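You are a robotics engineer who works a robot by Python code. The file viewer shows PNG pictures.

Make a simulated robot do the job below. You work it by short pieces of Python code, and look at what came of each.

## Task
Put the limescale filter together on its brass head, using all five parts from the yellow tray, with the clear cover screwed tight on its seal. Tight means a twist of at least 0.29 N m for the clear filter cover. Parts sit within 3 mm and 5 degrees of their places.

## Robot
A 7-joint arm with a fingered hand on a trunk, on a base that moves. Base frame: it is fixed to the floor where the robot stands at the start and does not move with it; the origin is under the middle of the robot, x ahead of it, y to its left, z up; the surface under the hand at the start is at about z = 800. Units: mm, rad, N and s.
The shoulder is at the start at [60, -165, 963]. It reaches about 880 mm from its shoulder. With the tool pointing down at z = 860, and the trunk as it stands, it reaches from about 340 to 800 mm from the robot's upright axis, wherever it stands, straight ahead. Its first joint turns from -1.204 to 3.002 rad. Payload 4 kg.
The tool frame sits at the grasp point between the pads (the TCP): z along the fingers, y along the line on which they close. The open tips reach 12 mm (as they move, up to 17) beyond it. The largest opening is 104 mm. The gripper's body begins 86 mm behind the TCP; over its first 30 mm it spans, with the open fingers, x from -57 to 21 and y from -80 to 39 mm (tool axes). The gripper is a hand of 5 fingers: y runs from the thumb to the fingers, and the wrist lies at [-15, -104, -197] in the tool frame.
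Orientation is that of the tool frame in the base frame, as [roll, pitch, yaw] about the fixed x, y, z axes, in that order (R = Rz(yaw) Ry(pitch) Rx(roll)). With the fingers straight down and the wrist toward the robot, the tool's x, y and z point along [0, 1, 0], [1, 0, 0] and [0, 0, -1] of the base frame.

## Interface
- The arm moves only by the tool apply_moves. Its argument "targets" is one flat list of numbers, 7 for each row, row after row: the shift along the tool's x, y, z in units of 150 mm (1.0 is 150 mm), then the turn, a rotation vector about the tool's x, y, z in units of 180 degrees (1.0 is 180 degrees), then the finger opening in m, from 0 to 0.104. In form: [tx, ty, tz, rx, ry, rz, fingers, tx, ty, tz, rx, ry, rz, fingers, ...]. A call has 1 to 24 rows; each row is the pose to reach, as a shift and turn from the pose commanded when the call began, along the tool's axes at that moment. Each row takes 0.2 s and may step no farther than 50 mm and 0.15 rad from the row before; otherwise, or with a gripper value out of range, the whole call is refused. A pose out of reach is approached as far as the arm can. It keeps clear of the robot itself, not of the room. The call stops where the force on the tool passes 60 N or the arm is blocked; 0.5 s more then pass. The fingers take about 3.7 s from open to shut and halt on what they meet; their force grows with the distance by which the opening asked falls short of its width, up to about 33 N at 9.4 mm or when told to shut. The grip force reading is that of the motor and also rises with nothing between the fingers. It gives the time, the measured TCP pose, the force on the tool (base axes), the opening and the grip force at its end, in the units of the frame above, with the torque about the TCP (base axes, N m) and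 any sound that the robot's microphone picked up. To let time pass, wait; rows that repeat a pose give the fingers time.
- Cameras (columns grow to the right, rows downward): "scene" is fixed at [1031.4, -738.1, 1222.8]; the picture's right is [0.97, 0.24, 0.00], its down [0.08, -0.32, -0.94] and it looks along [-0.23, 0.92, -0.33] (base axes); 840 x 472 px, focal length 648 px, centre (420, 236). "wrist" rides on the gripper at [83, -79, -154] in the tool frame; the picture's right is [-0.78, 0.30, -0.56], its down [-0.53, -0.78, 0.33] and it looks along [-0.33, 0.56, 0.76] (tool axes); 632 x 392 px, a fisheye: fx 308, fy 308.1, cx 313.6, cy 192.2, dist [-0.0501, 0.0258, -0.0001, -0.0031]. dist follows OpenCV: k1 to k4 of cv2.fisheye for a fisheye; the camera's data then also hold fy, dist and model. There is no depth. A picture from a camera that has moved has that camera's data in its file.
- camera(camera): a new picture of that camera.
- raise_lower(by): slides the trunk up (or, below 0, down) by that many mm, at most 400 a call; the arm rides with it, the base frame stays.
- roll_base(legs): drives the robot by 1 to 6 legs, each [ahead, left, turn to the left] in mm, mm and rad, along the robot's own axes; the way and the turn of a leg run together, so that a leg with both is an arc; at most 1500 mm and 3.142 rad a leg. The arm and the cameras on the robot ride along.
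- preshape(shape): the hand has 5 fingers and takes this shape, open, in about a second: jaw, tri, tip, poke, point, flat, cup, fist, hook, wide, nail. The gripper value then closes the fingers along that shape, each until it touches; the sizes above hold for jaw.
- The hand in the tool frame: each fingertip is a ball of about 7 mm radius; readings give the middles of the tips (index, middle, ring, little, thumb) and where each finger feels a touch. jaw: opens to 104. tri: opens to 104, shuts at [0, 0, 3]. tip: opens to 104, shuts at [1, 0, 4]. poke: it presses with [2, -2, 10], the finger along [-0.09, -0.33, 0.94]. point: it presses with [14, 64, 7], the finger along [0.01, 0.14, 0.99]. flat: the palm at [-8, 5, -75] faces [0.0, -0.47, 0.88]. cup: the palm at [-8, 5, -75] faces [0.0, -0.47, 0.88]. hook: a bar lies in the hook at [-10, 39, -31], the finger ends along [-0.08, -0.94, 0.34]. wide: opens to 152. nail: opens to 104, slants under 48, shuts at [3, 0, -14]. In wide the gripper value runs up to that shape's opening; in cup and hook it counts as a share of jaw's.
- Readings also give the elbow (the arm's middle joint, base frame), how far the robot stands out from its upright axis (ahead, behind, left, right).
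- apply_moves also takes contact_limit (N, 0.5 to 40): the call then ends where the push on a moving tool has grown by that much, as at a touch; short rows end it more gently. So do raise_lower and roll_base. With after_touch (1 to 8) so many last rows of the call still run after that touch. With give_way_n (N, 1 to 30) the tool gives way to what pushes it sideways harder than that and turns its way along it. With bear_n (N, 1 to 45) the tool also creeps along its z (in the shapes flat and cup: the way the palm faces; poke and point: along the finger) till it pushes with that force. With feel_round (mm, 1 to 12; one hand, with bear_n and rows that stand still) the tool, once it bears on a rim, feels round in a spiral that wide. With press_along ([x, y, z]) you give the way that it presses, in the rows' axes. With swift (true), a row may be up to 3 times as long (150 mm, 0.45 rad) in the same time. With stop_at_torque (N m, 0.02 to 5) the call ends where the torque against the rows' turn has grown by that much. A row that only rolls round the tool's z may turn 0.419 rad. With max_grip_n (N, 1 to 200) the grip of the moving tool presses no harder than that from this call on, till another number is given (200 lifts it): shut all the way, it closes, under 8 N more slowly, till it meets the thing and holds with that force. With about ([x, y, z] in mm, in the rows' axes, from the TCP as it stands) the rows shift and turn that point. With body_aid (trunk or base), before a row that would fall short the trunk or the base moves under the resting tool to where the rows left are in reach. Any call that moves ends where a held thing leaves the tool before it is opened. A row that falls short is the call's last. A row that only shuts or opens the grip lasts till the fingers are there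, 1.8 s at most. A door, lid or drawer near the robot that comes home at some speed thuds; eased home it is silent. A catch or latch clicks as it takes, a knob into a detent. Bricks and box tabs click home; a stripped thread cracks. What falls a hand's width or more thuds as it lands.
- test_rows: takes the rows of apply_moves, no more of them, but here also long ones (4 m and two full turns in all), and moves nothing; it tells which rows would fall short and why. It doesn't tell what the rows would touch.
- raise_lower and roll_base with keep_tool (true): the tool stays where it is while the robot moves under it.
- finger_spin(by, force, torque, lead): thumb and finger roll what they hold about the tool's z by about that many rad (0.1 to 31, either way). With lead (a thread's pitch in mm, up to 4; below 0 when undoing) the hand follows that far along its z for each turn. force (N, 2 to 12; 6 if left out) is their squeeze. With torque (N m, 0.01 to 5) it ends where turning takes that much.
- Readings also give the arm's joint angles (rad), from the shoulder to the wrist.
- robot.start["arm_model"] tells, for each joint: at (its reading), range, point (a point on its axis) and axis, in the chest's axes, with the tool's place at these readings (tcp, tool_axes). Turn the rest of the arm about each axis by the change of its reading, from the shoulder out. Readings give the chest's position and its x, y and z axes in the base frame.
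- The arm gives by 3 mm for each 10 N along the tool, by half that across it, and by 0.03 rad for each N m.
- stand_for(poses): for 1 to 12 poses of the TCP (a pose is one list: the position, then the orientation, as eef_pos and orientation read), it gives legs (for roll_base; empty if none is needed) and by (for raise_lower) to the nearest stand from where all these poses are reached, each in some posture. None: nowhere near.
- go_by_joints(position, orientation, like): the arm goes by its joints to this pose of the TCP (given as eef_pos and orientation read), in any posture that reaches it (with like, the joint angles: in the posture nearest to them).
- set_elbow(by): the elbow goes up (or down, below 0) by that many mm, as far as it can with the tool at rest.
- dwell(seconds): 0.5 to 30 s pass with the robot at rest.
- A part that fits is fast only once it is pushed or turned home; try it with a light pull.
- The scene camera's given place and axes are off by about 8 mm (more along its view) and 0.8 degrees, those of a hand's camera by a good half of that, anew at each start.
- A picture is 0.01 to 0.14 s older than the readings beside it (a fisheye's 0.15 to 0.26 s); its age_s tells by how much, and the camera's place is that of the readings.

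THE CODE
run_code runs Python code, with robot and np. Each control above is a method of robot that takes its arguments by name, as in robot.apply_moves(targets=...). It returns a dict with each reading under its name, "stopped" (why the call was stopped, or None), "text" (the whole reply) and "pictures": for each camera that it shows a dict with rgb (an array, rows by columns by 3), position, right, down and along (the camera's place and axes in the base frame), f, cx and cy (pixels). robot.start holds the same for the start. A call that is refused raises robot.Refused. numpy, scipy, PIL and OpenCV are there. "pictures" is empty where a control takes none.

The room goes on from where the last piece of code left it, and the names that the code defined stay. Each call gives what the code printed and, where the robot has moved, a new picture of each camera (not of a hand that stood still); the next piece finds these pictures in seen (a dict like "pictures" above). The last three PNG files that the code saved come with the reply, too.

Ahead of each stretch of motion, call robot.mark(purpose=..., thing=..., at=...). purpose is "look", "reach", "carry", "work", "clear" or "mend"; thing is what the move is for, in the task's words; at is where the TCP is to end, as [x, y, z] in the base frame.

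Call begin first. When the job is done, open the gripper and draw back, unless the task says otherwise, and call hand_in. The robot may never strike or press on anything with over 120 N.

Request:
begin()

```text
The code runs in /workdir/runs/start0.
t: 0.0
eef_pos: [460.7, -245.2, 1078.4]
orientation: [-3.14, -0.003, 1.571]
force: [0.1, -0.9, -0.4]
wrist_torque: [0.01, 0.0, -0.03]
grip_width: 103.7
grip_force: 0.0
shape: jaw
fingertips: [[6.0, 57.3, 3.0], [-10.8, 59.6, 3.6], [-27.6, 59.7, 0.0], [-43.3, 56.7, -19.0], [0.6, -58.8, 2.8]]
joint angles: [-0.051, 2.29, 0.592, 1.803, 2.058, -1.244, 0.593]
elbow: [89.3, -411.3, 1192.8]
trunk travel left (down, up): [-458.0, 452.0]
robot x, y, heading: [0.0, -0.7, -0.001]
stands out: [537.0, 240.0, 240.0, 498.0]
chest position: [2.6, -2.5, 963.0]
chest axes: [[1.0, 0.0, -0.0013], [0.0, 1.0, 0.0031], [0.0013, -0.0031, 1.0]]
at 0 s; pictures: scene, wrist
```

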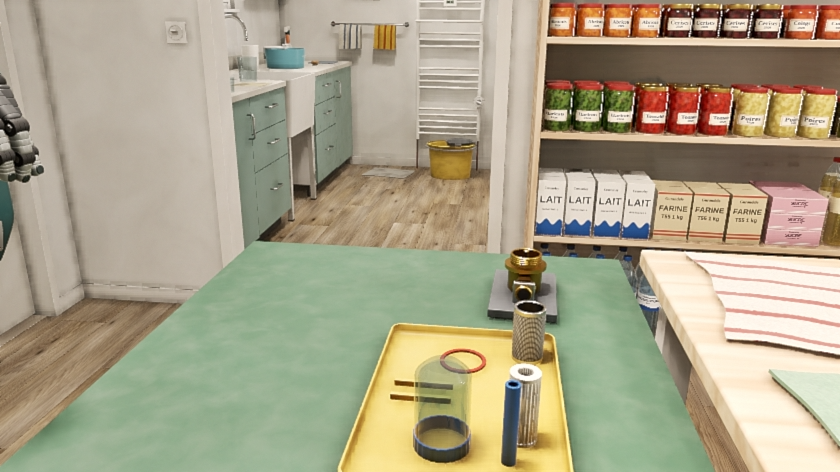

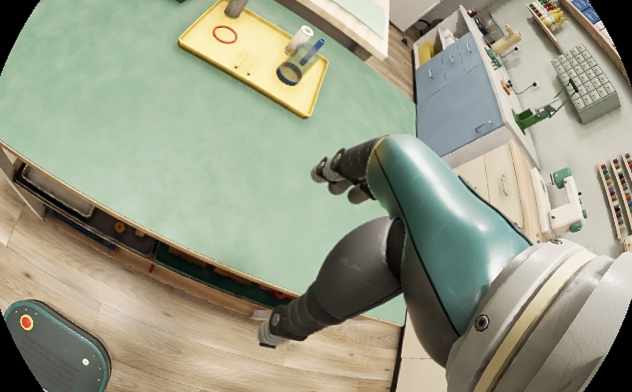

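```python
from PIL import Image
import cv2, json
S=robot.start
print({k:v for k,v in S.items() if k not in('pictures','text')})
for n,p in S['pictures'].items():
    print(n,{k:v for k,v in p.items() if k!='rgb'})
def crop(p,box,s,name):
    im=Image.fromarray(p['rgb'] if isinstance(p,dict) else p).crop(box)
    im=im.resize((int(im.width*s),int(im.height*s)),Image.BICUBIC); im.save(name)
sc=S['pictures']['scene']
crop(sc,(370,290,590,472),5,'a.png')
crop(sc,(470,230,580,340),8,'b.png')
crop(S['pictures']['wrist'],(170,0,350,130),6,'c.png')
```

```text
{'stopped': None, 't': 0.0, 'eef_pos': [460.7, -245.2, 1078.4], 'orientation': [-3.14, -0.003, 1.571], 'force': [0.1, -0.9, -0.4], 'wrist_torque': [0.01, 0.0, -0.03], 'grip_width': 103.7, 'grip_force': 0.0, 'shape': 'jaw', 'fingertips': [[6.0, 57.3, 3.0], [-10.8, 59.6, 3.6], [-27.6, 59.7, 0.0], [-43.3, 56.7, -19.0], [0.6, -58.8, 2.8]], 'joint angles': [-0.051, 2.29, 0.592, 1.803, 2.058, -1.244, 0.593], 'elbow': [89.3, -411.3, 1192.8], 'trunk travel left (down, up)': [-458.0, 452.0], 'robot x, y, heading': [0.0, -0.7, -0.001], 'stands out': [537.0, 240.0, 240.0, 498.0], 'chest position': [2.6, -2.5, 963.0], 'chest axes': [[1.0, 0.0, -0.0013], [0.0, 1.0, 0.0031], [0.0013, -0.0031, 1.0]], 'arm_model': {'at': [-0.05027, 2.29022, 0.59202, 1.80275, 2.05827, -1.24512, 0.59306], 'range': [[-1.15192, 2.96706], [-0.40143, 2.56563], [-2.56563, 2.56563], [0.03491, 2.51327], [-2.86234, 2.86234], [-2.00713, 2.00713], [-3.00197, 3.00197]], 'point': [[58.7, -92.1, 0.3], [58.7, -162.1, 0.5], [62.0, -238.6, 67.9], [86.7, -409.7, 232.6], [175.1, -368.2, 269.3], [353.3, -252.6, 316.2], [386.5, -252.7, 272.3]], 'axis': [[0.0, -1.0, 0.0031], [-0.9988, 0.0002, 0.0489], [0.0322, -0.7501, 0.6605], [-0.5269, 0.5488, 0.649], [0.8192, 0.5315, 0.2156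], [0.447, -0.8271, 0.3407], [0.6026, -0.003, -0.798]], 'slides': [False, False, False, False, False, False, False], 'tcp': [457.9, -238.4, 119.0], 'tool_axes': [[-0.0011, 1.0, -0.0047], [1.0, 0.0011, 0.001], [0.001, -0.0047, -1.0]]}}
scene {'position': array([1031.4, -738.1, 1222.8]), 'right': array([0.9704, 0.2416, 0.    ]), 'down': array([ 0.0795, -0.3195, -0.9442]), 'along': array([-0.2281,  0.9163, -0.3293]), 'f': 648.4, 'cx': 420.0, 'cy': 236.0, 'age_s': 0.137}
wrist {'position': array([ 382.7, -161. , 1232. ]), 'right': array([ 0.2976, -0.7768,  0.555 ]), 'down': array([-0.7775, -0.5345, -0.3314]), 'along': array([ 0.5542, -0.3329, -0.763 ]), 'f': 308.0, 'cx': 313.6, 'cy': 192.2, 'fy': 308.1, 'dist': array([-0.0501,  0.0258, -0.0001, -0.0031]), 'model': 'fisheye', 'age_s': 0.18}
at 0 s; pictures: a.png, b.png, c.png
```

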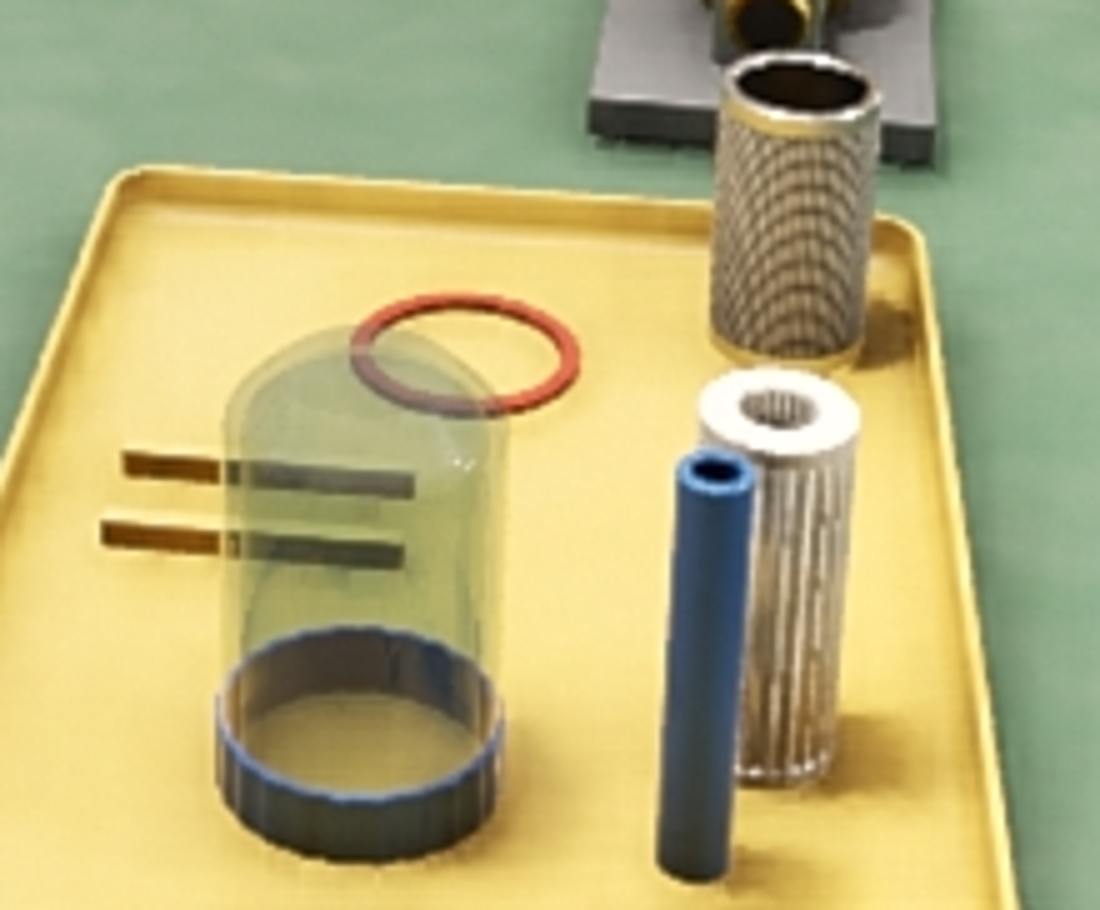

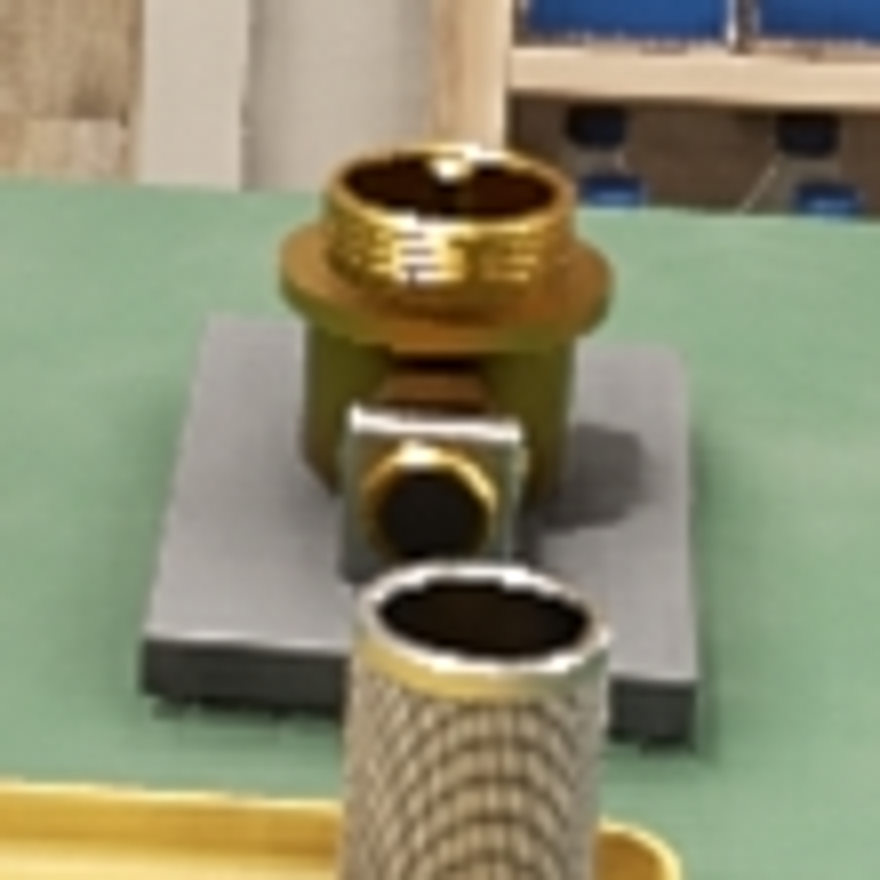

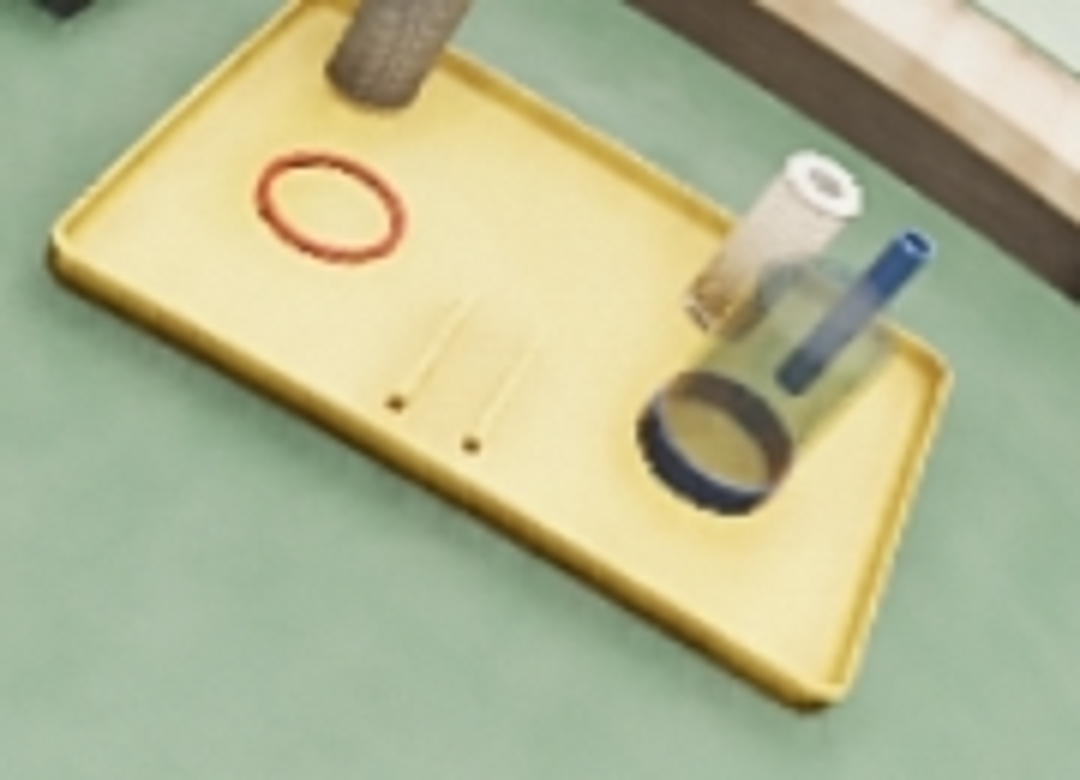

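```python
from scipy.spatial.transform import Rotation as Rot
from scipy.optimize import least_squares
np.set_printoptions(precision=2,suppress=True,linewidth=160)
def ray(p,u,v):
    if p.get('model')=='fisheye':
        K=np.array([[p['f'],0,p['cx']],[0,p['fy'],p['cy']],[0,0,1.]])
        x=(u-p['cx'])/p['f']; y=(v-p['cy'])/p['fy']; td=np.hypot(x,y); th=td; k=p['dist']
        for i in range(20):
            th=td/(1+k[0]*th**2+k[1]*th**4+k[2]*th**6+k[3]*th**8)
        d=np.array([x/td*np.sin(th),y/td*np.sin(th),np.cos(th)])
    else:
        d=np.array([(u-p['cx'])/p['f'],(v-p['cy'])/p['f'],1.]); d/=np.linalg.norm(d)
    return d[0]*np.array(p['right'])+d[1]*np.array(p['down'])+d[2]*np.array(p['along'])
def proj(p,X):
    X=np.atleast_2d(X)-p['position']
    x=X@p['right'];y=X@p['down'];z=X@p['along']
    if p.get('model')=='fisheye':
        r=np.hypot(x,y); th=np.arctan2(r,z);k=p['dist']
        td=th*(1+k[0]*th**2+k[1]*th**4+k[2]*th**6+k[3]*th**8)
        return np.c_[p['cx']+p['f']*td*x/r,p['cy']+p['fy']*td*y/r]
    return np.c_[p['cx']+p['f']*x/z,p['cy']+p['f']*y/z]
def onz(p,u,v,z):
    d=ray(p,u,v); return p['position']+d*(z-p['position'][2])/d[2]
def tri(obs):
    A=np.zeros((3,3));b=np.zeros(3)
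    for p,u,v in obs:
        d=ray(p,u,v);M=np.eye(3)-np.outer(d,d);A+=M;b+=M@p['position']
    X=np.linalg.solve(A,b)
    return X,[np.linalg.norm(np.cross(X-p['position'],ray(p,u,v))) for p,u,v in obs]
w0=S['pictures']['wrist']
A=lambda x,y:(sc,370+x/5-.5,290+y/5-.5)
B=lambda x,y:(sc,470+x/8-.5,230+y/8-.5)
C=lambda x,y:(w0,170+x/6-.5,y/6-.5)
for n,a,c in [('ring',(466,354),(330,208)),('tubetop',(716,468),(912,243)),('carttop',(779,408),(825,183)),('cover ring top',(360,714),(720,428)),('rail1',(124,455),(396,400)),('rail2',(103,524),(471,442)),('traycorner',(125,170),(52,240))]:
    print(n,tri([A(*a),C(*c)]))
for n,a in [('sleeve base',(786,345)),('tube base',(693,865)),('cart base',(768,752)),('cover base',(360,775)),('tray corner R',(920,220))]:
    print(n,onz(*A(*a),803))
for n,a in [('plate FL',(143,695)),('plate FR',(697,742))]: print(n,onz(*B(*a),800))
for n,a in [('plate FL',(143,638)),('plate FR',(697,682)),('BL',(210,316)),('BR',(682,350))]: print(n,onz(*B(*a),812))
for uv in [(0,143),(100,205),(200,255),(300,292),(400,326),(415,110)]: print('table',onz(w0,*uv,800))
for uv in [(255,241),(620,260),(715,472),(20,450)]: print('table sc',onz(sc,*uv,800))
```

```text
ring (array([908.25, -20.62, 801.35]), [np.float64(0.9929861749468092), np.float64(0.9922653105246851)])
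tubetop (array([ 986.82, -198.68,  887.05]), [np.float64(1.8140165272191195), np.float64(1.8100033802324487)])
carttop (array([ 995.84, -159.66,  879.14]), [np.float64(1.2535082901329089), np.float64(1.2482761969875518)])
cover ring top (array([ 917.18, -188.03,  813.69]), [np.float64(0.19659596151660616), np.float64(0.1702431858747312)])
rail1 (array([838.84, -92.03, 805.07]), [np.float64(0.3375568244313335), np.float64(0.33424514522200416)])
rail2 (array([ 842.46, -121.53,  805.3 ]), [np.float64(0.1748968732766674), np.float64(0.1646023927874906)])
traycorner (array([802.62,  33.82, 813.84]), [np.float64(0.7377872946693617), np.float64(0.7397240554181236)])
sleeve base [987.25   2.54 803.  ]
tube base [ 987.79 -204.68  803.  ]
cart base [ 998.69 -165.44  803.  ]
cover base [ 918.4  -193.17  803.  ]
tray corner R [1016.84   79.62  803.  ]
plate FL [920.18 116.13 800.  ]
plate FR [1019.27  121.36  800.  ]
plate FL [919.94 114.95 812.  ]
plate FR [1018.47  120.93  812.  ]
BL [910.9  272.44 812.  ]
BR [1007.98  277.43  812.  ]
table [446.4  149.77 800.  ]
table [472.26 -56.42 800.  ]
table [ 491.67 -219.23  800.  ]
table [ 515.98 -390.16  800.  ]
table [ 538.62 -642.02  800.  ]
table [1190.91 -577.27  800.  ]
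table sc [435.44 332.6  800.  ]
table sc [1117.49  398.26  800.  ]
table sc [1183.65 -166.42  800.  ]
table sc [ 503.33 -301.53  800.  ]
at 0 s; pictures: none, as the robot has not moved
```

```python
def ortho(p,x0,x1,y0,y1,z,res,name=None):
    xs=np.arange(x1,x0,-res); ys=np.arange(y1,y0,-res)
    Y,X=np.meshgrid(ys,xs)
    uv=proj(p,np.c_[X.ravel(),Y.ravel(),np.full(X.size,z)]).astype(np.float32)
    im=cv2.remap(p['rgb'],uv[:,0].reshape(X.shape),uv[:,1].reshape(X.shape),cv2.INTER_CUBIC)
    if name: Image.fromarray(im).save(name)
    return im
ortho(w0,-100,1000,-700,700,0,1.5,'a.png')
crop(w0,(0,130,330,392),3.5,'b.png')
print(S['text'])
o=[np.pi,0,np.pi/2]
poses=[[908,-20,805]+o,[987,-200,875]+o,[996,-160,865]+o,[987,3,860]+o,[917,-188,870]+o,[965,195,860]+o,[965,195,1020]+o]
print(robot.stand_for(poses=poses))
for uv in [(108,365),(100,340),(70,318),(40,302),(15,303),(3,318),(105,390)]:
    print([onz(w0,*uv,z)[:2] for z in (150,250,300,350)])
```

```text
t: 0.0
eef_pos: [460.7, -245.2, 1078.4]
orientation: [-3.14, -0.003, 1.571]
force: [0.1, -0.9, -0.4]
wrist_torque: [0.01, 0.0, -0.03]
grip_width: 103.7
grip_force: 0.0
shape: jaw
fingertips: [[6.0, 57.3, 3.0], [-10.8, 59.6, 3.6], [-27.6, 59.7, 0.0], [-43.3, 56.7, -19.0], [0.6, -58.8, 2.8]]
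joint angles: [-0.051, 2.29, 0.592, 1.803, 2.058, -1.244, 0.593]
elbow: [89.3, -411.3, 1192.8]
trunk travel left (down, up): [-458.0, 452.0]
robot x, y, heading: [0.0, -0.7, -0.001]
stands out: [537.0, 240.0, 240.0, 498.0]
chest position: [2.6, -2.5, 963.0]
chest axes: [[1.0, 0.0, -0.0013], [0.0, 1.0, 0.0031], [0.0013, -0.0031, 1.0]]
{'stopped': None, 'text': 'legs: [[225.0, -75.0, 0.0], [0.0, 0.0, 1.047]]\nby: 100.0', 'legs': [[225.0, -75.0, 0.0], [0.0, 0.0, 1.047]], 'by': 100.0, 'pictures': {}}
[array([ 138.02, -175.25]), array([ 160.64, -173.93]), array([ 171.94, -173.27]), array([ 183.25, -172.61])]
[array([ 204.28, -118.85]), array([ 220.77, -122.75]), array([ 229.01, -124.7 ]), array([ 237.26, -126.64])]
[array([213.35,   3.81]), array([229.  , -11.42]), array([236.83, -19.04]), array([244.66, -26.65])]
[array([196.65, 122.71]), array([213.85,  96.49]), array([222.44,  83.38]), array([231.04,  70.27])]
[array([134.95, 204.94]), array([157.85, 171.12]), array([169.29, 154.21]), array([180.74, 137.3 ])]
[array([ 59.51, 224.99]), array([ 89.38, 189.31]), array([104.31, 171.48]), array([119.25, 153.64])]
[array([  47.16, -195.96]), array([  78.17, -192.72]), array([  93.67, -191.11]), array([ 109.18, -189.49])]
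at 0 s; pictures: scene, wrist, a.png, b.png
```

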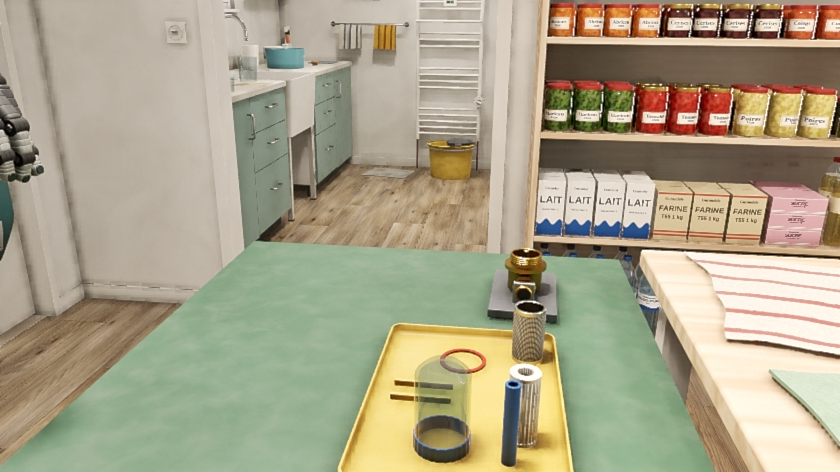

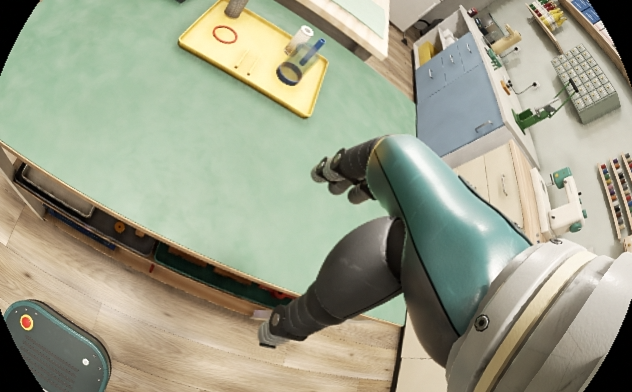

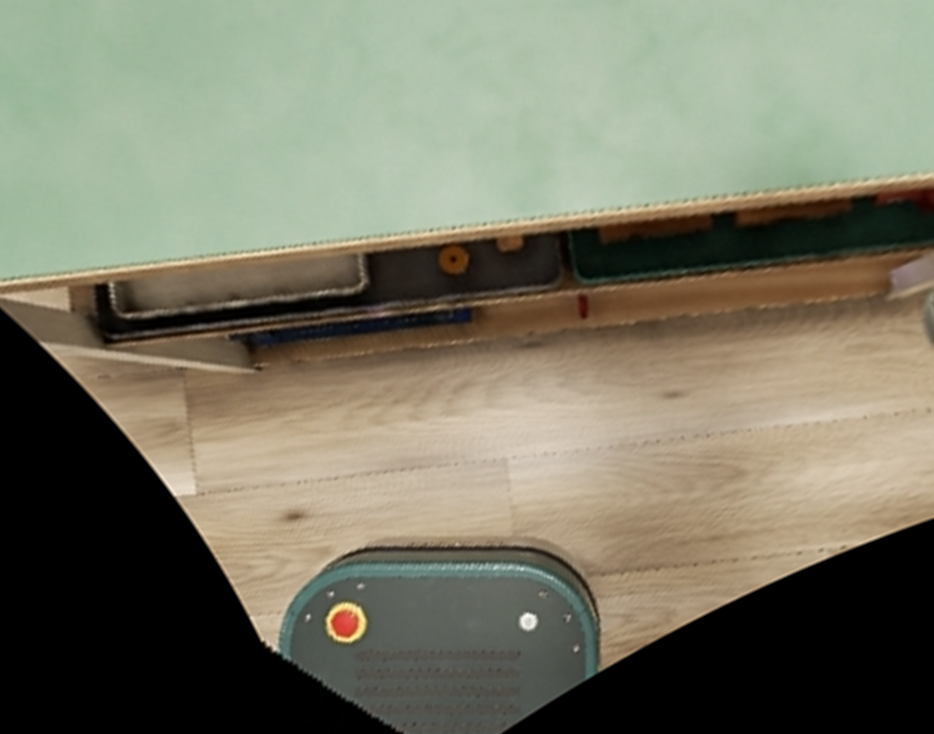

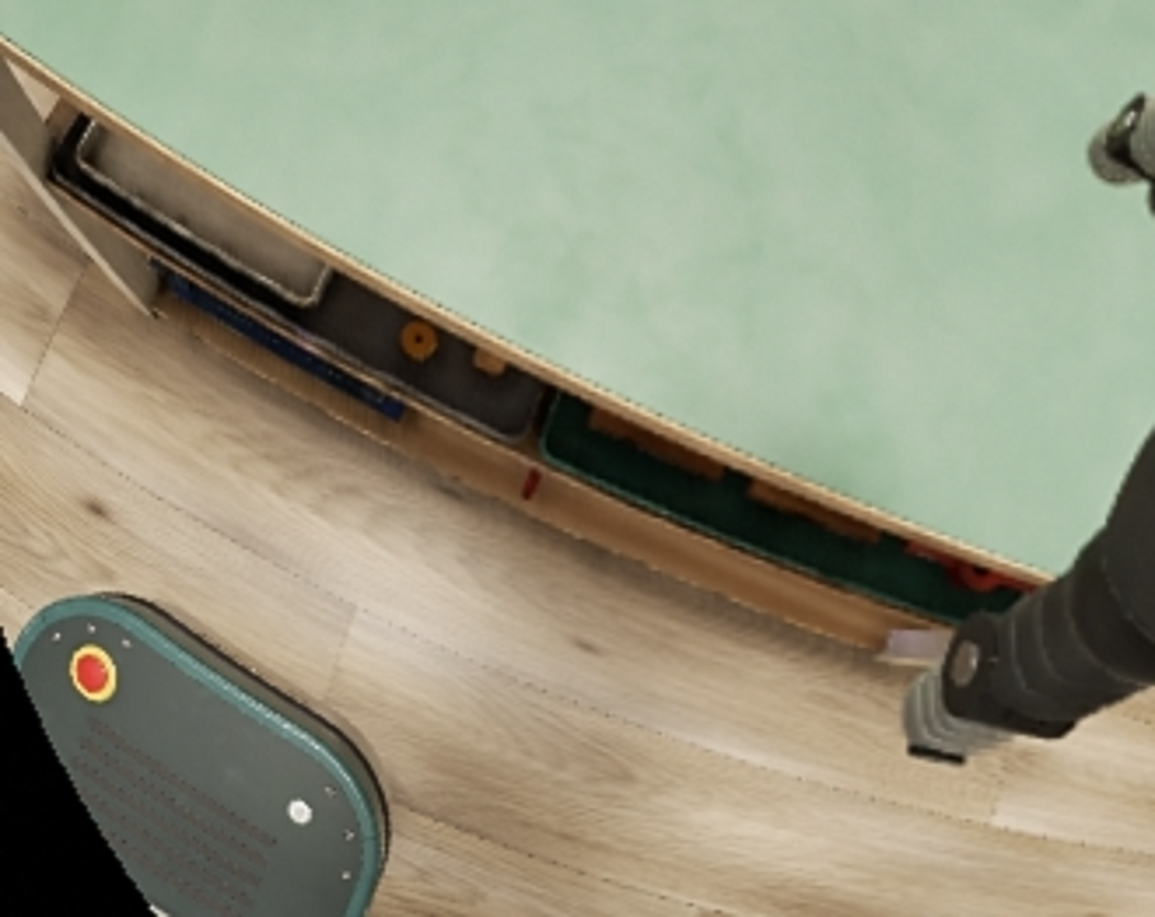

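```python
AM=S['arm_model']
q0=np.array(AM['at']);RG=np.array(AM['range']);PT=np.array(AM['point']);AX=np.array(AM['axis']);AX/=np.linalg.norm(AX,axis=1)[:,None]
def fk(q):
    p=np.array(AM['tcp']);R=np.array(AM['tool_axes']).T;e=PT[3].copy()
    for i in range(6,-1,-1):
        Q=Rot.from_rotvec(AX[i]*(q[i]-q0[i])).as_matrix()
        p=PT[i]+Q@(p-PT[i]);R=Q@R
        if i<3:e=PT[i]+Q@(e-PT[i])
    return p,R,e
def Rz(a): return Rot.from_euler('z',a).as_matrix()
def Rdown(yaw): return Rot.from_euler('xyz',[np.pi,0,np.pi/2+yaw]).as_matrix()
def ik(P,R,base,qs=q0):
    Rb=Rz(base[2]);pc=Rb.T@(np.array(P)-[base[0],base[1],base[3]]);Rc=Rb.T@R
    def f(q):
        p,r,e=fk(q)
        return np.r_[p-pc,200*Rot.from_matrix(r@Rc.T).as_rotvec(),1.0*(2*(q-RG.mean(1))/(RG[:,1]-RG[:,0]))**3]
    s=least_squares(f,np.clip(qs,RG[:,0]+.01,RG[:,1]-.01),bounds=(RG[:,0],RG[:,1]))
    return s.x,np.linalg.norm(s.fun[:6]),Rb@fk(s.x)[2]+[base[0],base[1],base[3]]
for base in [(185,100,0.7,1063),(185,100,0.7,963),(190,60,1.0,1063)]:
    print(base)
    for P,y in [((908,-20,812),0),((987,-202,875),0),((997,-162,865),0),((918,-190,870),0),((965,195,870),0.3),((965,195,1030),0.3),((965,195,940),1.3),((965,195,940),0.9),((965,195,940),-0.3),((965,195,940),-0.7)]:
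        q,e,el=ik(P,Rdown(y),base);print(P,y,q,round(e,1),el)
crop(w0,(240,130,420,360),4,'a.png')
crop(sc,(0,60,80,200),6,'b.png')
```

```text
(185, 100, 0.7, 1063)
(908, -20, 812) 0 [ 0.37  1.62 -0.58  1.66  1.06 -0.94  1.  ] 0.0 [ 563.95 -237.34 1075.42]
(987, -202, 875) 0 [-0.    1.43  0.3   1.02  1.22 -1.1   0.12] 0.0 [ 566.37 -231.87 1021.74]
(997, -162, 865) 0 [ 0.58  1.51 -0.51  1.06  1.34 -0.98  0.26] 0.0 [ 575.98 -225.71 1050.06]
(918, -190, 870) 0 [ 1.01  1.84 -1.2   1.42  1.5  -0.82  0.4 ] 0.0 [ 504.27 -277.62 1109.66]
(965, 195, 870) 0.3 [-0.97  2.27  0.51  1.29  1.65 -0.65  0.81] 0.0 [ 647.6   -52.29 1179.43]
(965, 195, 1030) 0.3 [-0.81  2.28  0.73  1.15  1.75 -1.02  0.57] 0.0 [ 630.45  -63.07 1213.01]
(965, 195, 940) 1.3 [-1.15  2.26  0.88  0.77  2.52 -1.1  -0.95] 0.0 [ 659.99  -42.88 1145.25]
(965, 195, 940) 0.9 [-0.98  2.2   0.72  1.06  2.24 -0.83 -0.35] 0.0 [ 646.37  -73.1  1168.52]
(965, 195, 940) -0.3 [-0.96  2.38  0.67  1.2   1.5  -1.15  1.38] 0.0 [ 645.82  -18.56 1197.2 ]
(965, 195, 940) -0.7 [-1.07  2.49  0.73  1.02  1.53 -1.4   1.66] 0.0 [ 651.76   26.45 1186.11]
(185, 100, 0.7, 963)
(908, -20, 812) 0 [ 0.2   1.76 -0.25  1.66  1.26 -1.06  0.89] 0.0 [ 555.6  -237.45 1025.56]
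(987, -202, 875) 0 [ 1.34  1.52 -0.9   0.95  1.25 -1.27  0.08] 0.0 [ 579.14 -222.79  969.01]
(997, -162, 865) 0 [-0.25  1.77  0.24  1.    1.61 -1.03  0.22] 0.0 [ 576.21 -216.68 1029.16]
(918, -190, 870) 0 [ 1.01  1.84 -0.89  1.37  1.49 -1.11  0.32] 0.0 [ 505.47 -276.09 1014.61]
(965, 195, 870) 0.3 [-0.84  2.26  0.64  1.23  1.72 -0.88  0.66] 0.0 [ 635.14  -65.96 1101.7 ]
(965, 195, 1030) 0.3 [-0.8   2.37  0.92  0.9   1.77 -1.25  0.42] 0.0 [ 626.03  -35.52 1132.1 ]
(965, 195, 940) 1.3 [-1.11  2.34  1.09  0.55  2.35 -1.36 -0.89] 0.0 [ 657.11  -16.02 1067.79]
(965, 195, 940) 0.9 [-0.92  2.25  0.87  0.92  2.18 -1.07 -0.33] 0.0 [ 640.83  -61.17 1091.51]
(965, 195, 940) -0.3 [-0.88  2.41  0.79  1.07  1.54 -1.33  1.21] 0.0 [ 635.01  -15.4  1120.62]
(965, 195, 940) -0.7 [-0.99  2.54  0.83  0.87  1.52 -1.56  1.48] 0.0 [ 640.14   34.61 1111.83]
(190, 60, 1.0, 1063)
(908, -20, 812) 0 [ 0.8   1.98 -1.29  1.76  1.12 -0.72  1.2 ] 0.0 [ 582.63 -218.69 1151.31]
(987, -202, 875) 0 [-0.27  1.08  1.31  1.15  0.65 -1.46 -0.1 ] 0.0 [ 600.84 -173.26  925.68]
(997, -162, 865) 0 [-0.26  1.08  1.18  1.18  0.68 -1.42  0.02] 0.0 [ 603.02 -169.95  924.88]
(918, -190, 870) 0 [ 1.39  2.19 -1.53  1.51  1.44 -0.86  0.41] 0.0 [ 504.38 -283.76 1097.92]
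(965, 195, 870) 0.3 [-0.55  1.93  0.19  1.42  1.43 -0.78  0.9 ] 0.0 [ 668.16  -82.16 1158.49]
(965, 195, 1030) 0.3 [-0.38  1.98  0.39  1.29  1.57 -1.13  0.66] 0.0 [ 655.16  -85.57 1190.75]
(965, 195, 940) 1.3 [-0.75  1.89  0.59  0.98  2.32 -1.07 -0.82] 0.0 [ 676.27  -74.05 1137.99]
(965, 195, 940) 0.9 [-0.5   1.84  0.39  1.22  1.95 -0.9  -0.18] 0.0 [ 665.82 -101.61 1141.25]
(965, 195, 940) -0.3 [-0.62  2.1   0.33  1.34  1.42 -1.21  1.45] 0.0 [ 665.83  -35.64 1197.57]
(965, 195, 940) -0.7 [-0.78  2.22  0.38  1.18  1.54 -1.4   1.74] 0.0 [ 668.64   14.9  1203.09]
at 0 s; pictures: a.png, b.png
```

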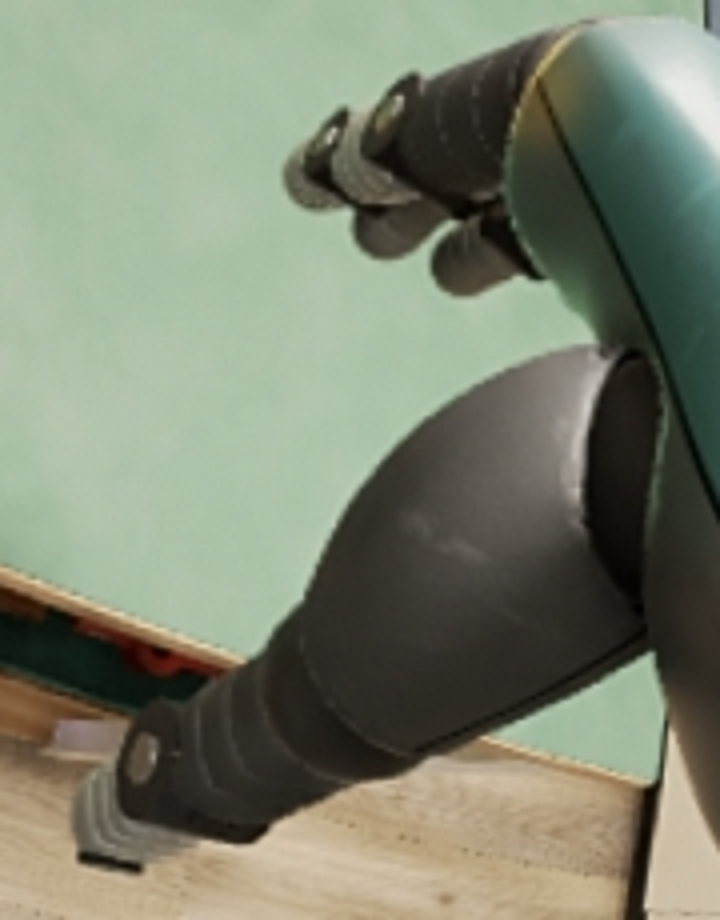

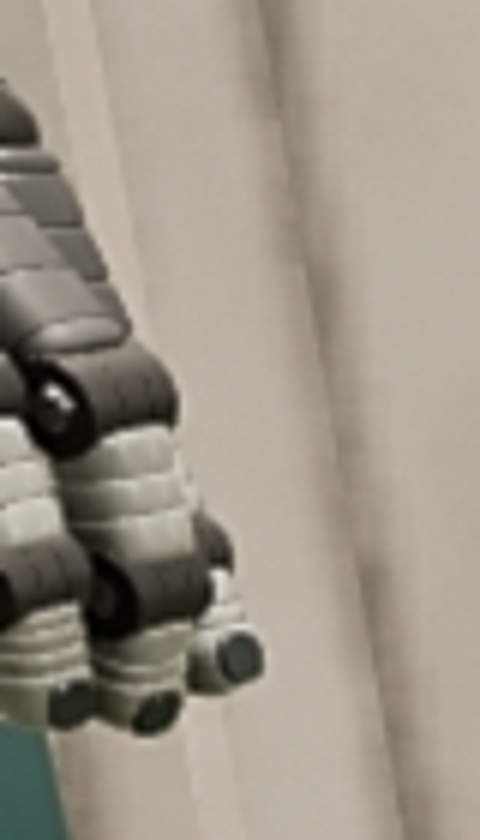

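```python
LOG=[]
def show(r):
    print({k:r[k] for k in r if k not in('pictures','text','chest axes','chest position','stands out','trunk travel left (down, up)')})
def snap(tag,r):
    w=robot.camera(camera='wrist');s=robot.camera(camera='scene')
    d=dict(tag=tag,r={k:v for k,v in r.items() if k!='pictures'},w=w['pictures']['wrist'],s=s['pictures']['scene']);LOG.append(d);return d
LOG.append(dict(tag='start',r=S,w=w0,s=sc))
th=0.8;M=np.array([[np.sin(th),-(1-np.cos(th))],[1-np.cos(th),np.sin(th)]])/th
v=np.linalg.solve(M,[183,100]);print(v)
robot.mark(purpose='reach',thing='red seal on the yellow tray',at=[680,259,1078])
r=robot.roll_base(legs=[[float(v[0]),float(v[1]),th]])
print(r['text'])
d=snap('stand',r)
```

```text
[213.13  21.41]
t: 2.6
eef_pos: [679.9, 260.7, 1080.3]
orientation: [-3.14, -0.004, 2.374]
force: [-0.2, 0.6, -0.3]
wrist_torque: [0.01, 0.03, -0.03]
grip_width: 103.7
grip_force: 0.0
shape: jaw
fingertips: [[6.0, 57.3, 3.0], [-10.8, 59.6, 3.6], [-27.6, 59.7, 0.0], [-43.3, 56.7, -19.0], [0.6, -58.8, 2.8]]
joint angles: [-0.049, 2.29, 0.592, 1.803, 2.059, -1.246, 0.593]
elbow: [542.7, -122.6, 1192.1]
trunk travel left (down, up): [-458.0, 452.0]
robot x, y, heading: [182.4, 97.6, 0.803]
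stands out: [536.0, 240.0, 240.0, 499.0]
chest position: [186.6, 98.7, 963.0]
chest axes: [[0.694, 0.72, -0.0008], [-0.72, 0.6939, 0.0032], [0.0029, -0.0017, 1.0]]
at 3 s; pictures: scene, wrist
```

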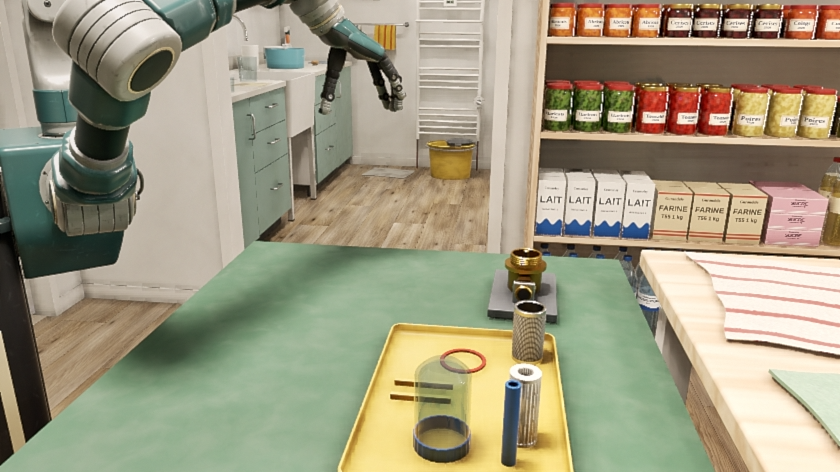

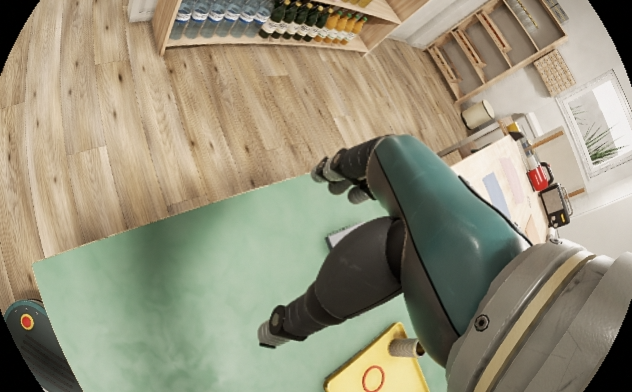

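```python
from scipy.interpolate import CubicSpline, PchipInterpolator
from scipy.spatial.transform import Slerp
cur=r
def pose(r=None):
    r=r or cur
    return np.array(r['eef_pos'],float),Rot.from_euler('xyz',r['orientation']).as_matrix()
def rounded(pts,rad):
    pts=[np.array(p,float) for p in pts];out=[pts[0]]
    for i in range(1,len(pts)-1):
        a,b,c=pts[i-1],pts[i],pts[i+1]
        la,lc=np.linalg.norm(a-b),np.linalg.norm(c-b)
        p0=b+(a-b)/la*min(rad,la*.5);p2=b+(c-b)/lc*min(rad,lc*.5)
        for t in np.linspace(0,1,12): out.append((1-t)**2*p0+2*t*(1-t)*b+t*t*p2)
    out.append(pts[-1]);return np.array(out)
def mkrows(wps,R1,g,g0=None,step=35,rad=40,n=None,start=None,rs=(0,1)):
    P0,R0=start or pose()
    path=rounded([P0]+list(wps),rad);s=np.r_[0,np.cumsum(np.linalg.norm(np.diff(path,axis=0),axis=1))]
    rv=Rot.from_matrix(R0.T@R1).as_rotvec() if R1 is not None else np.zeros(3)
    if n is None: n=int(min(24,max(2,np.ceil(1.3*s[-1]/step),np.ceil(1.3*np.linalg.norm(rv)/(rs[1]-rs[0])/0.13))))
    rows=[]
    for k in range(1,n+1):
        t=k/n;u=0.5*t+0.5*(3*t*t-2*t**3)
        P=np.array([np.interp(u*s[-1],s,path[:,j]) for j in range(3)])
        ur=np.clip((u-rs[0])/(rs[1]-rs[0]),0,1)
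        rows+=list(R0.T@(P-P0)/150)+list(rv*ur/np.pi)+[g/1000]
    return [float(x) for x in rows]
def brief(r):
    print('t',r['t'],'stopped:',r['stopped'],'| pos',r['eef_pos'],'ori',r['orientation'],'F',r['force'],'T',r['wrist_torque'],'grip',r['grip_width'],r['grip_force'])
def run(rows,full=True,**kw):
    global cur
    r=robot.apply_moves(targets=rows,**kw);cur=r
    print(r['text']) if full else brief(r)
    return r
robot.mark(purpose='reach',thing='red seal',at=[908,-20,815])
rows=mkrows([(900,105,960)],Rdown(0.0),76)
print(robot.test_rows(targets=rows)['text'])
cur=robot.preshape(shape='tri');print(cur['fingertips'])
rows=mkrows([(900,105,960)],Rdown(0.0),76)
r=run(rows);d=snap('pass',r)
crop(d['w'],(130,80,290,220),6,'a.png')
crop(d['s'],(380,80,600,340),4,'b.png')
```

```text
every row is in reach
fingertips at the last pose, as now bent (base frame): [[957.0, 112.0, 958.0], [958.0, 95.0, 957.0], [958.0, 78.0, 961.0], [956.0, 63.0, 980.0], [840.0, 106.0, 958.0]]
[[7.5, 58.5, 2.9], [-9.2, 58.2, 3.8], [-24.9, -7.7, -50.7], [-36.1, -10.5, -55.3], [0.6, -58.8, 2.8]]
t: 6.2
eef_pos: [898.6, 104.7, 959.2]
orientation: [3.139, 0.001, 1.575]
force: [-0.1, 1.0, 0.3]
wrist_torque: [0.02, 0.0, 0.03]
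grip_width: 78.5
grip_force: 0.1
shape: tri
fingertips: [[7.0, 44.5, 4.1], [-9.0, 44.2, 3.6], [-26.0, -7.4, -54.9], [-36.2, -7.6, -61.4], [-0.2, -46.3, 3.0]]
joint angles: [-0.08, 2.11, 0.147, 1.593, 1.578, -1.215, 0.981]
elbow: [577.4, -150.0, 1138.4]
joints allow a turn about the tool's z of: [1.745, -2.094]
trunk travel left (down, up): [-458.0, 452.0]
robot x, y, heading: [182.5, 97.8, 0.803]
stands out: [553.0, 240.0, 240.0, 576.0]
chest position: [188.0, 98.8, 962.8]
chest axes: [[0.6936, 0.7204, -0.0015], [-0.7204, 0.6936, 0.004], [0.0039, -0.0017, 1.0]]
at 6 s; pictures: scene, wrist, a.png, b.png
```

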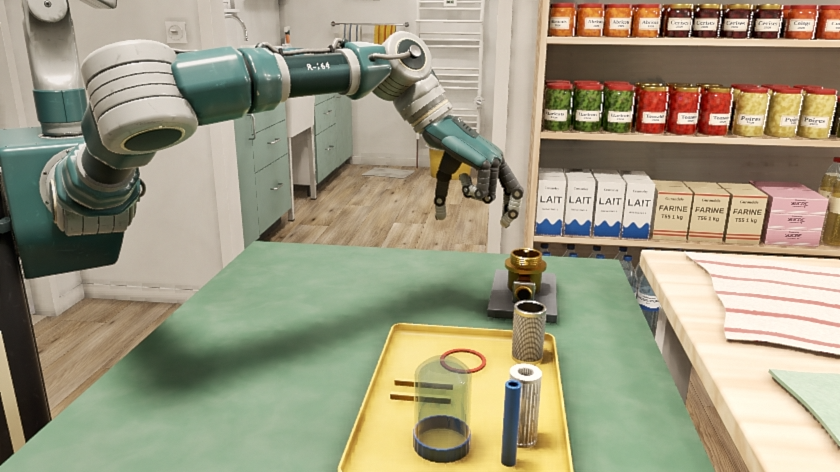

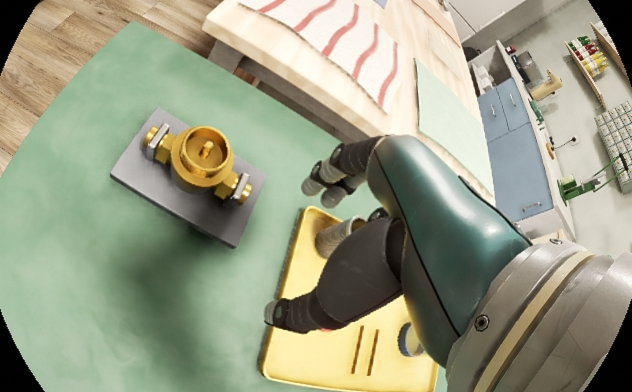

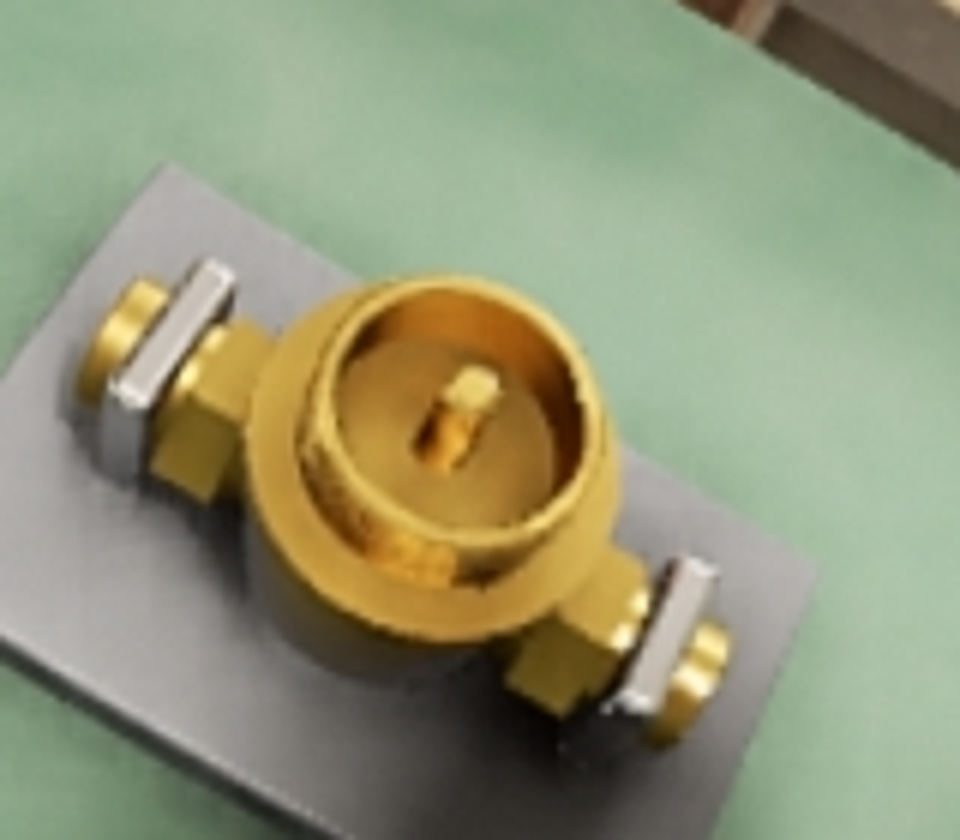

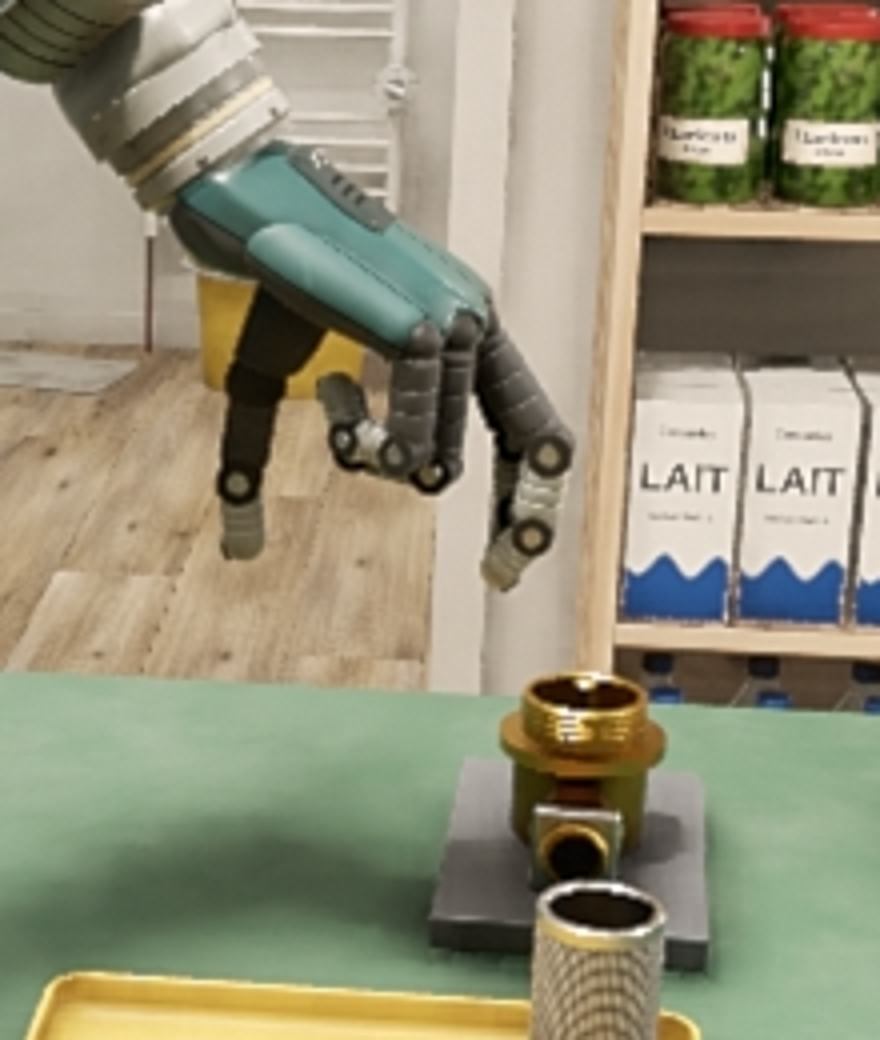

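```python
def snap(tag,r=None,n=6):
    r=r or cur
    d=dict(tag=tag,r={k:v for k,v in r.items() if k!='pictures'})
    for key,c in (('w','wrist'),('s','scene')):
        ps=[robot.camera(camera=c)['pictures'][c] for i in range(n)]
        p=dict(ps[-1]);p['rgb']=np.round(np.mean([q['rgb'] for q in ps],0)).astype(np.uint8);d[key]=p
    LOG.append(d);return d
LOG.pop();d=snap('pass')
rows=mkrows([(903,-20,915),(906,-20,850)],Rdown(-0.5),76)
r=run(rows);d=snap('ringhover')
crop(d['w'],(190,150,390,350),5,'a.png')
crop(d['s'],(390,250,570,400),5,'b.png')
```

```text
t: 9.1
eef_pos: [905.7, -18.7, 852.4]
orientation: [-3.136, 0.0, 1.069]
force: [0.1, 1.0, 0.7]
wrist_torque: [-0.01, 0.01, 0.0]
grip_width: 78.5
grip_force: 0.0
shape: tri
fingertips: [[7.0, 44.5, 4.1], [-9.0, 44.2, 3.6], [-26.0, -7.4, -54.9], [-36.2, -7.6, -61.4], [-0.2, -46.3, 3.0]]
joint angles: [0.19, 1.972, -0.312, 1.691, 1.304, -1.292, 1.438]
elbow: [567.2, -191.3, 1091.8]
joints allow a turn about the tool's z of: [1.92, -2.443]
trunk travel left (down, up): [-458.0, 452.0]
robot x, y, heading: [182.5, 97.8, 0.803]
stands out: [449.0, 240.0, 240.0, 677.0]
chest position: [187.5, 99.6, 963.1]
chest axes: [[0.6936, 0.7204, -0.0011], [-0.7204, 0.6936, 0.0043], [0.0038, -0.0022, 1.0]]
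at 9 s; pictures: scene, wrist, a.png, b.png
```

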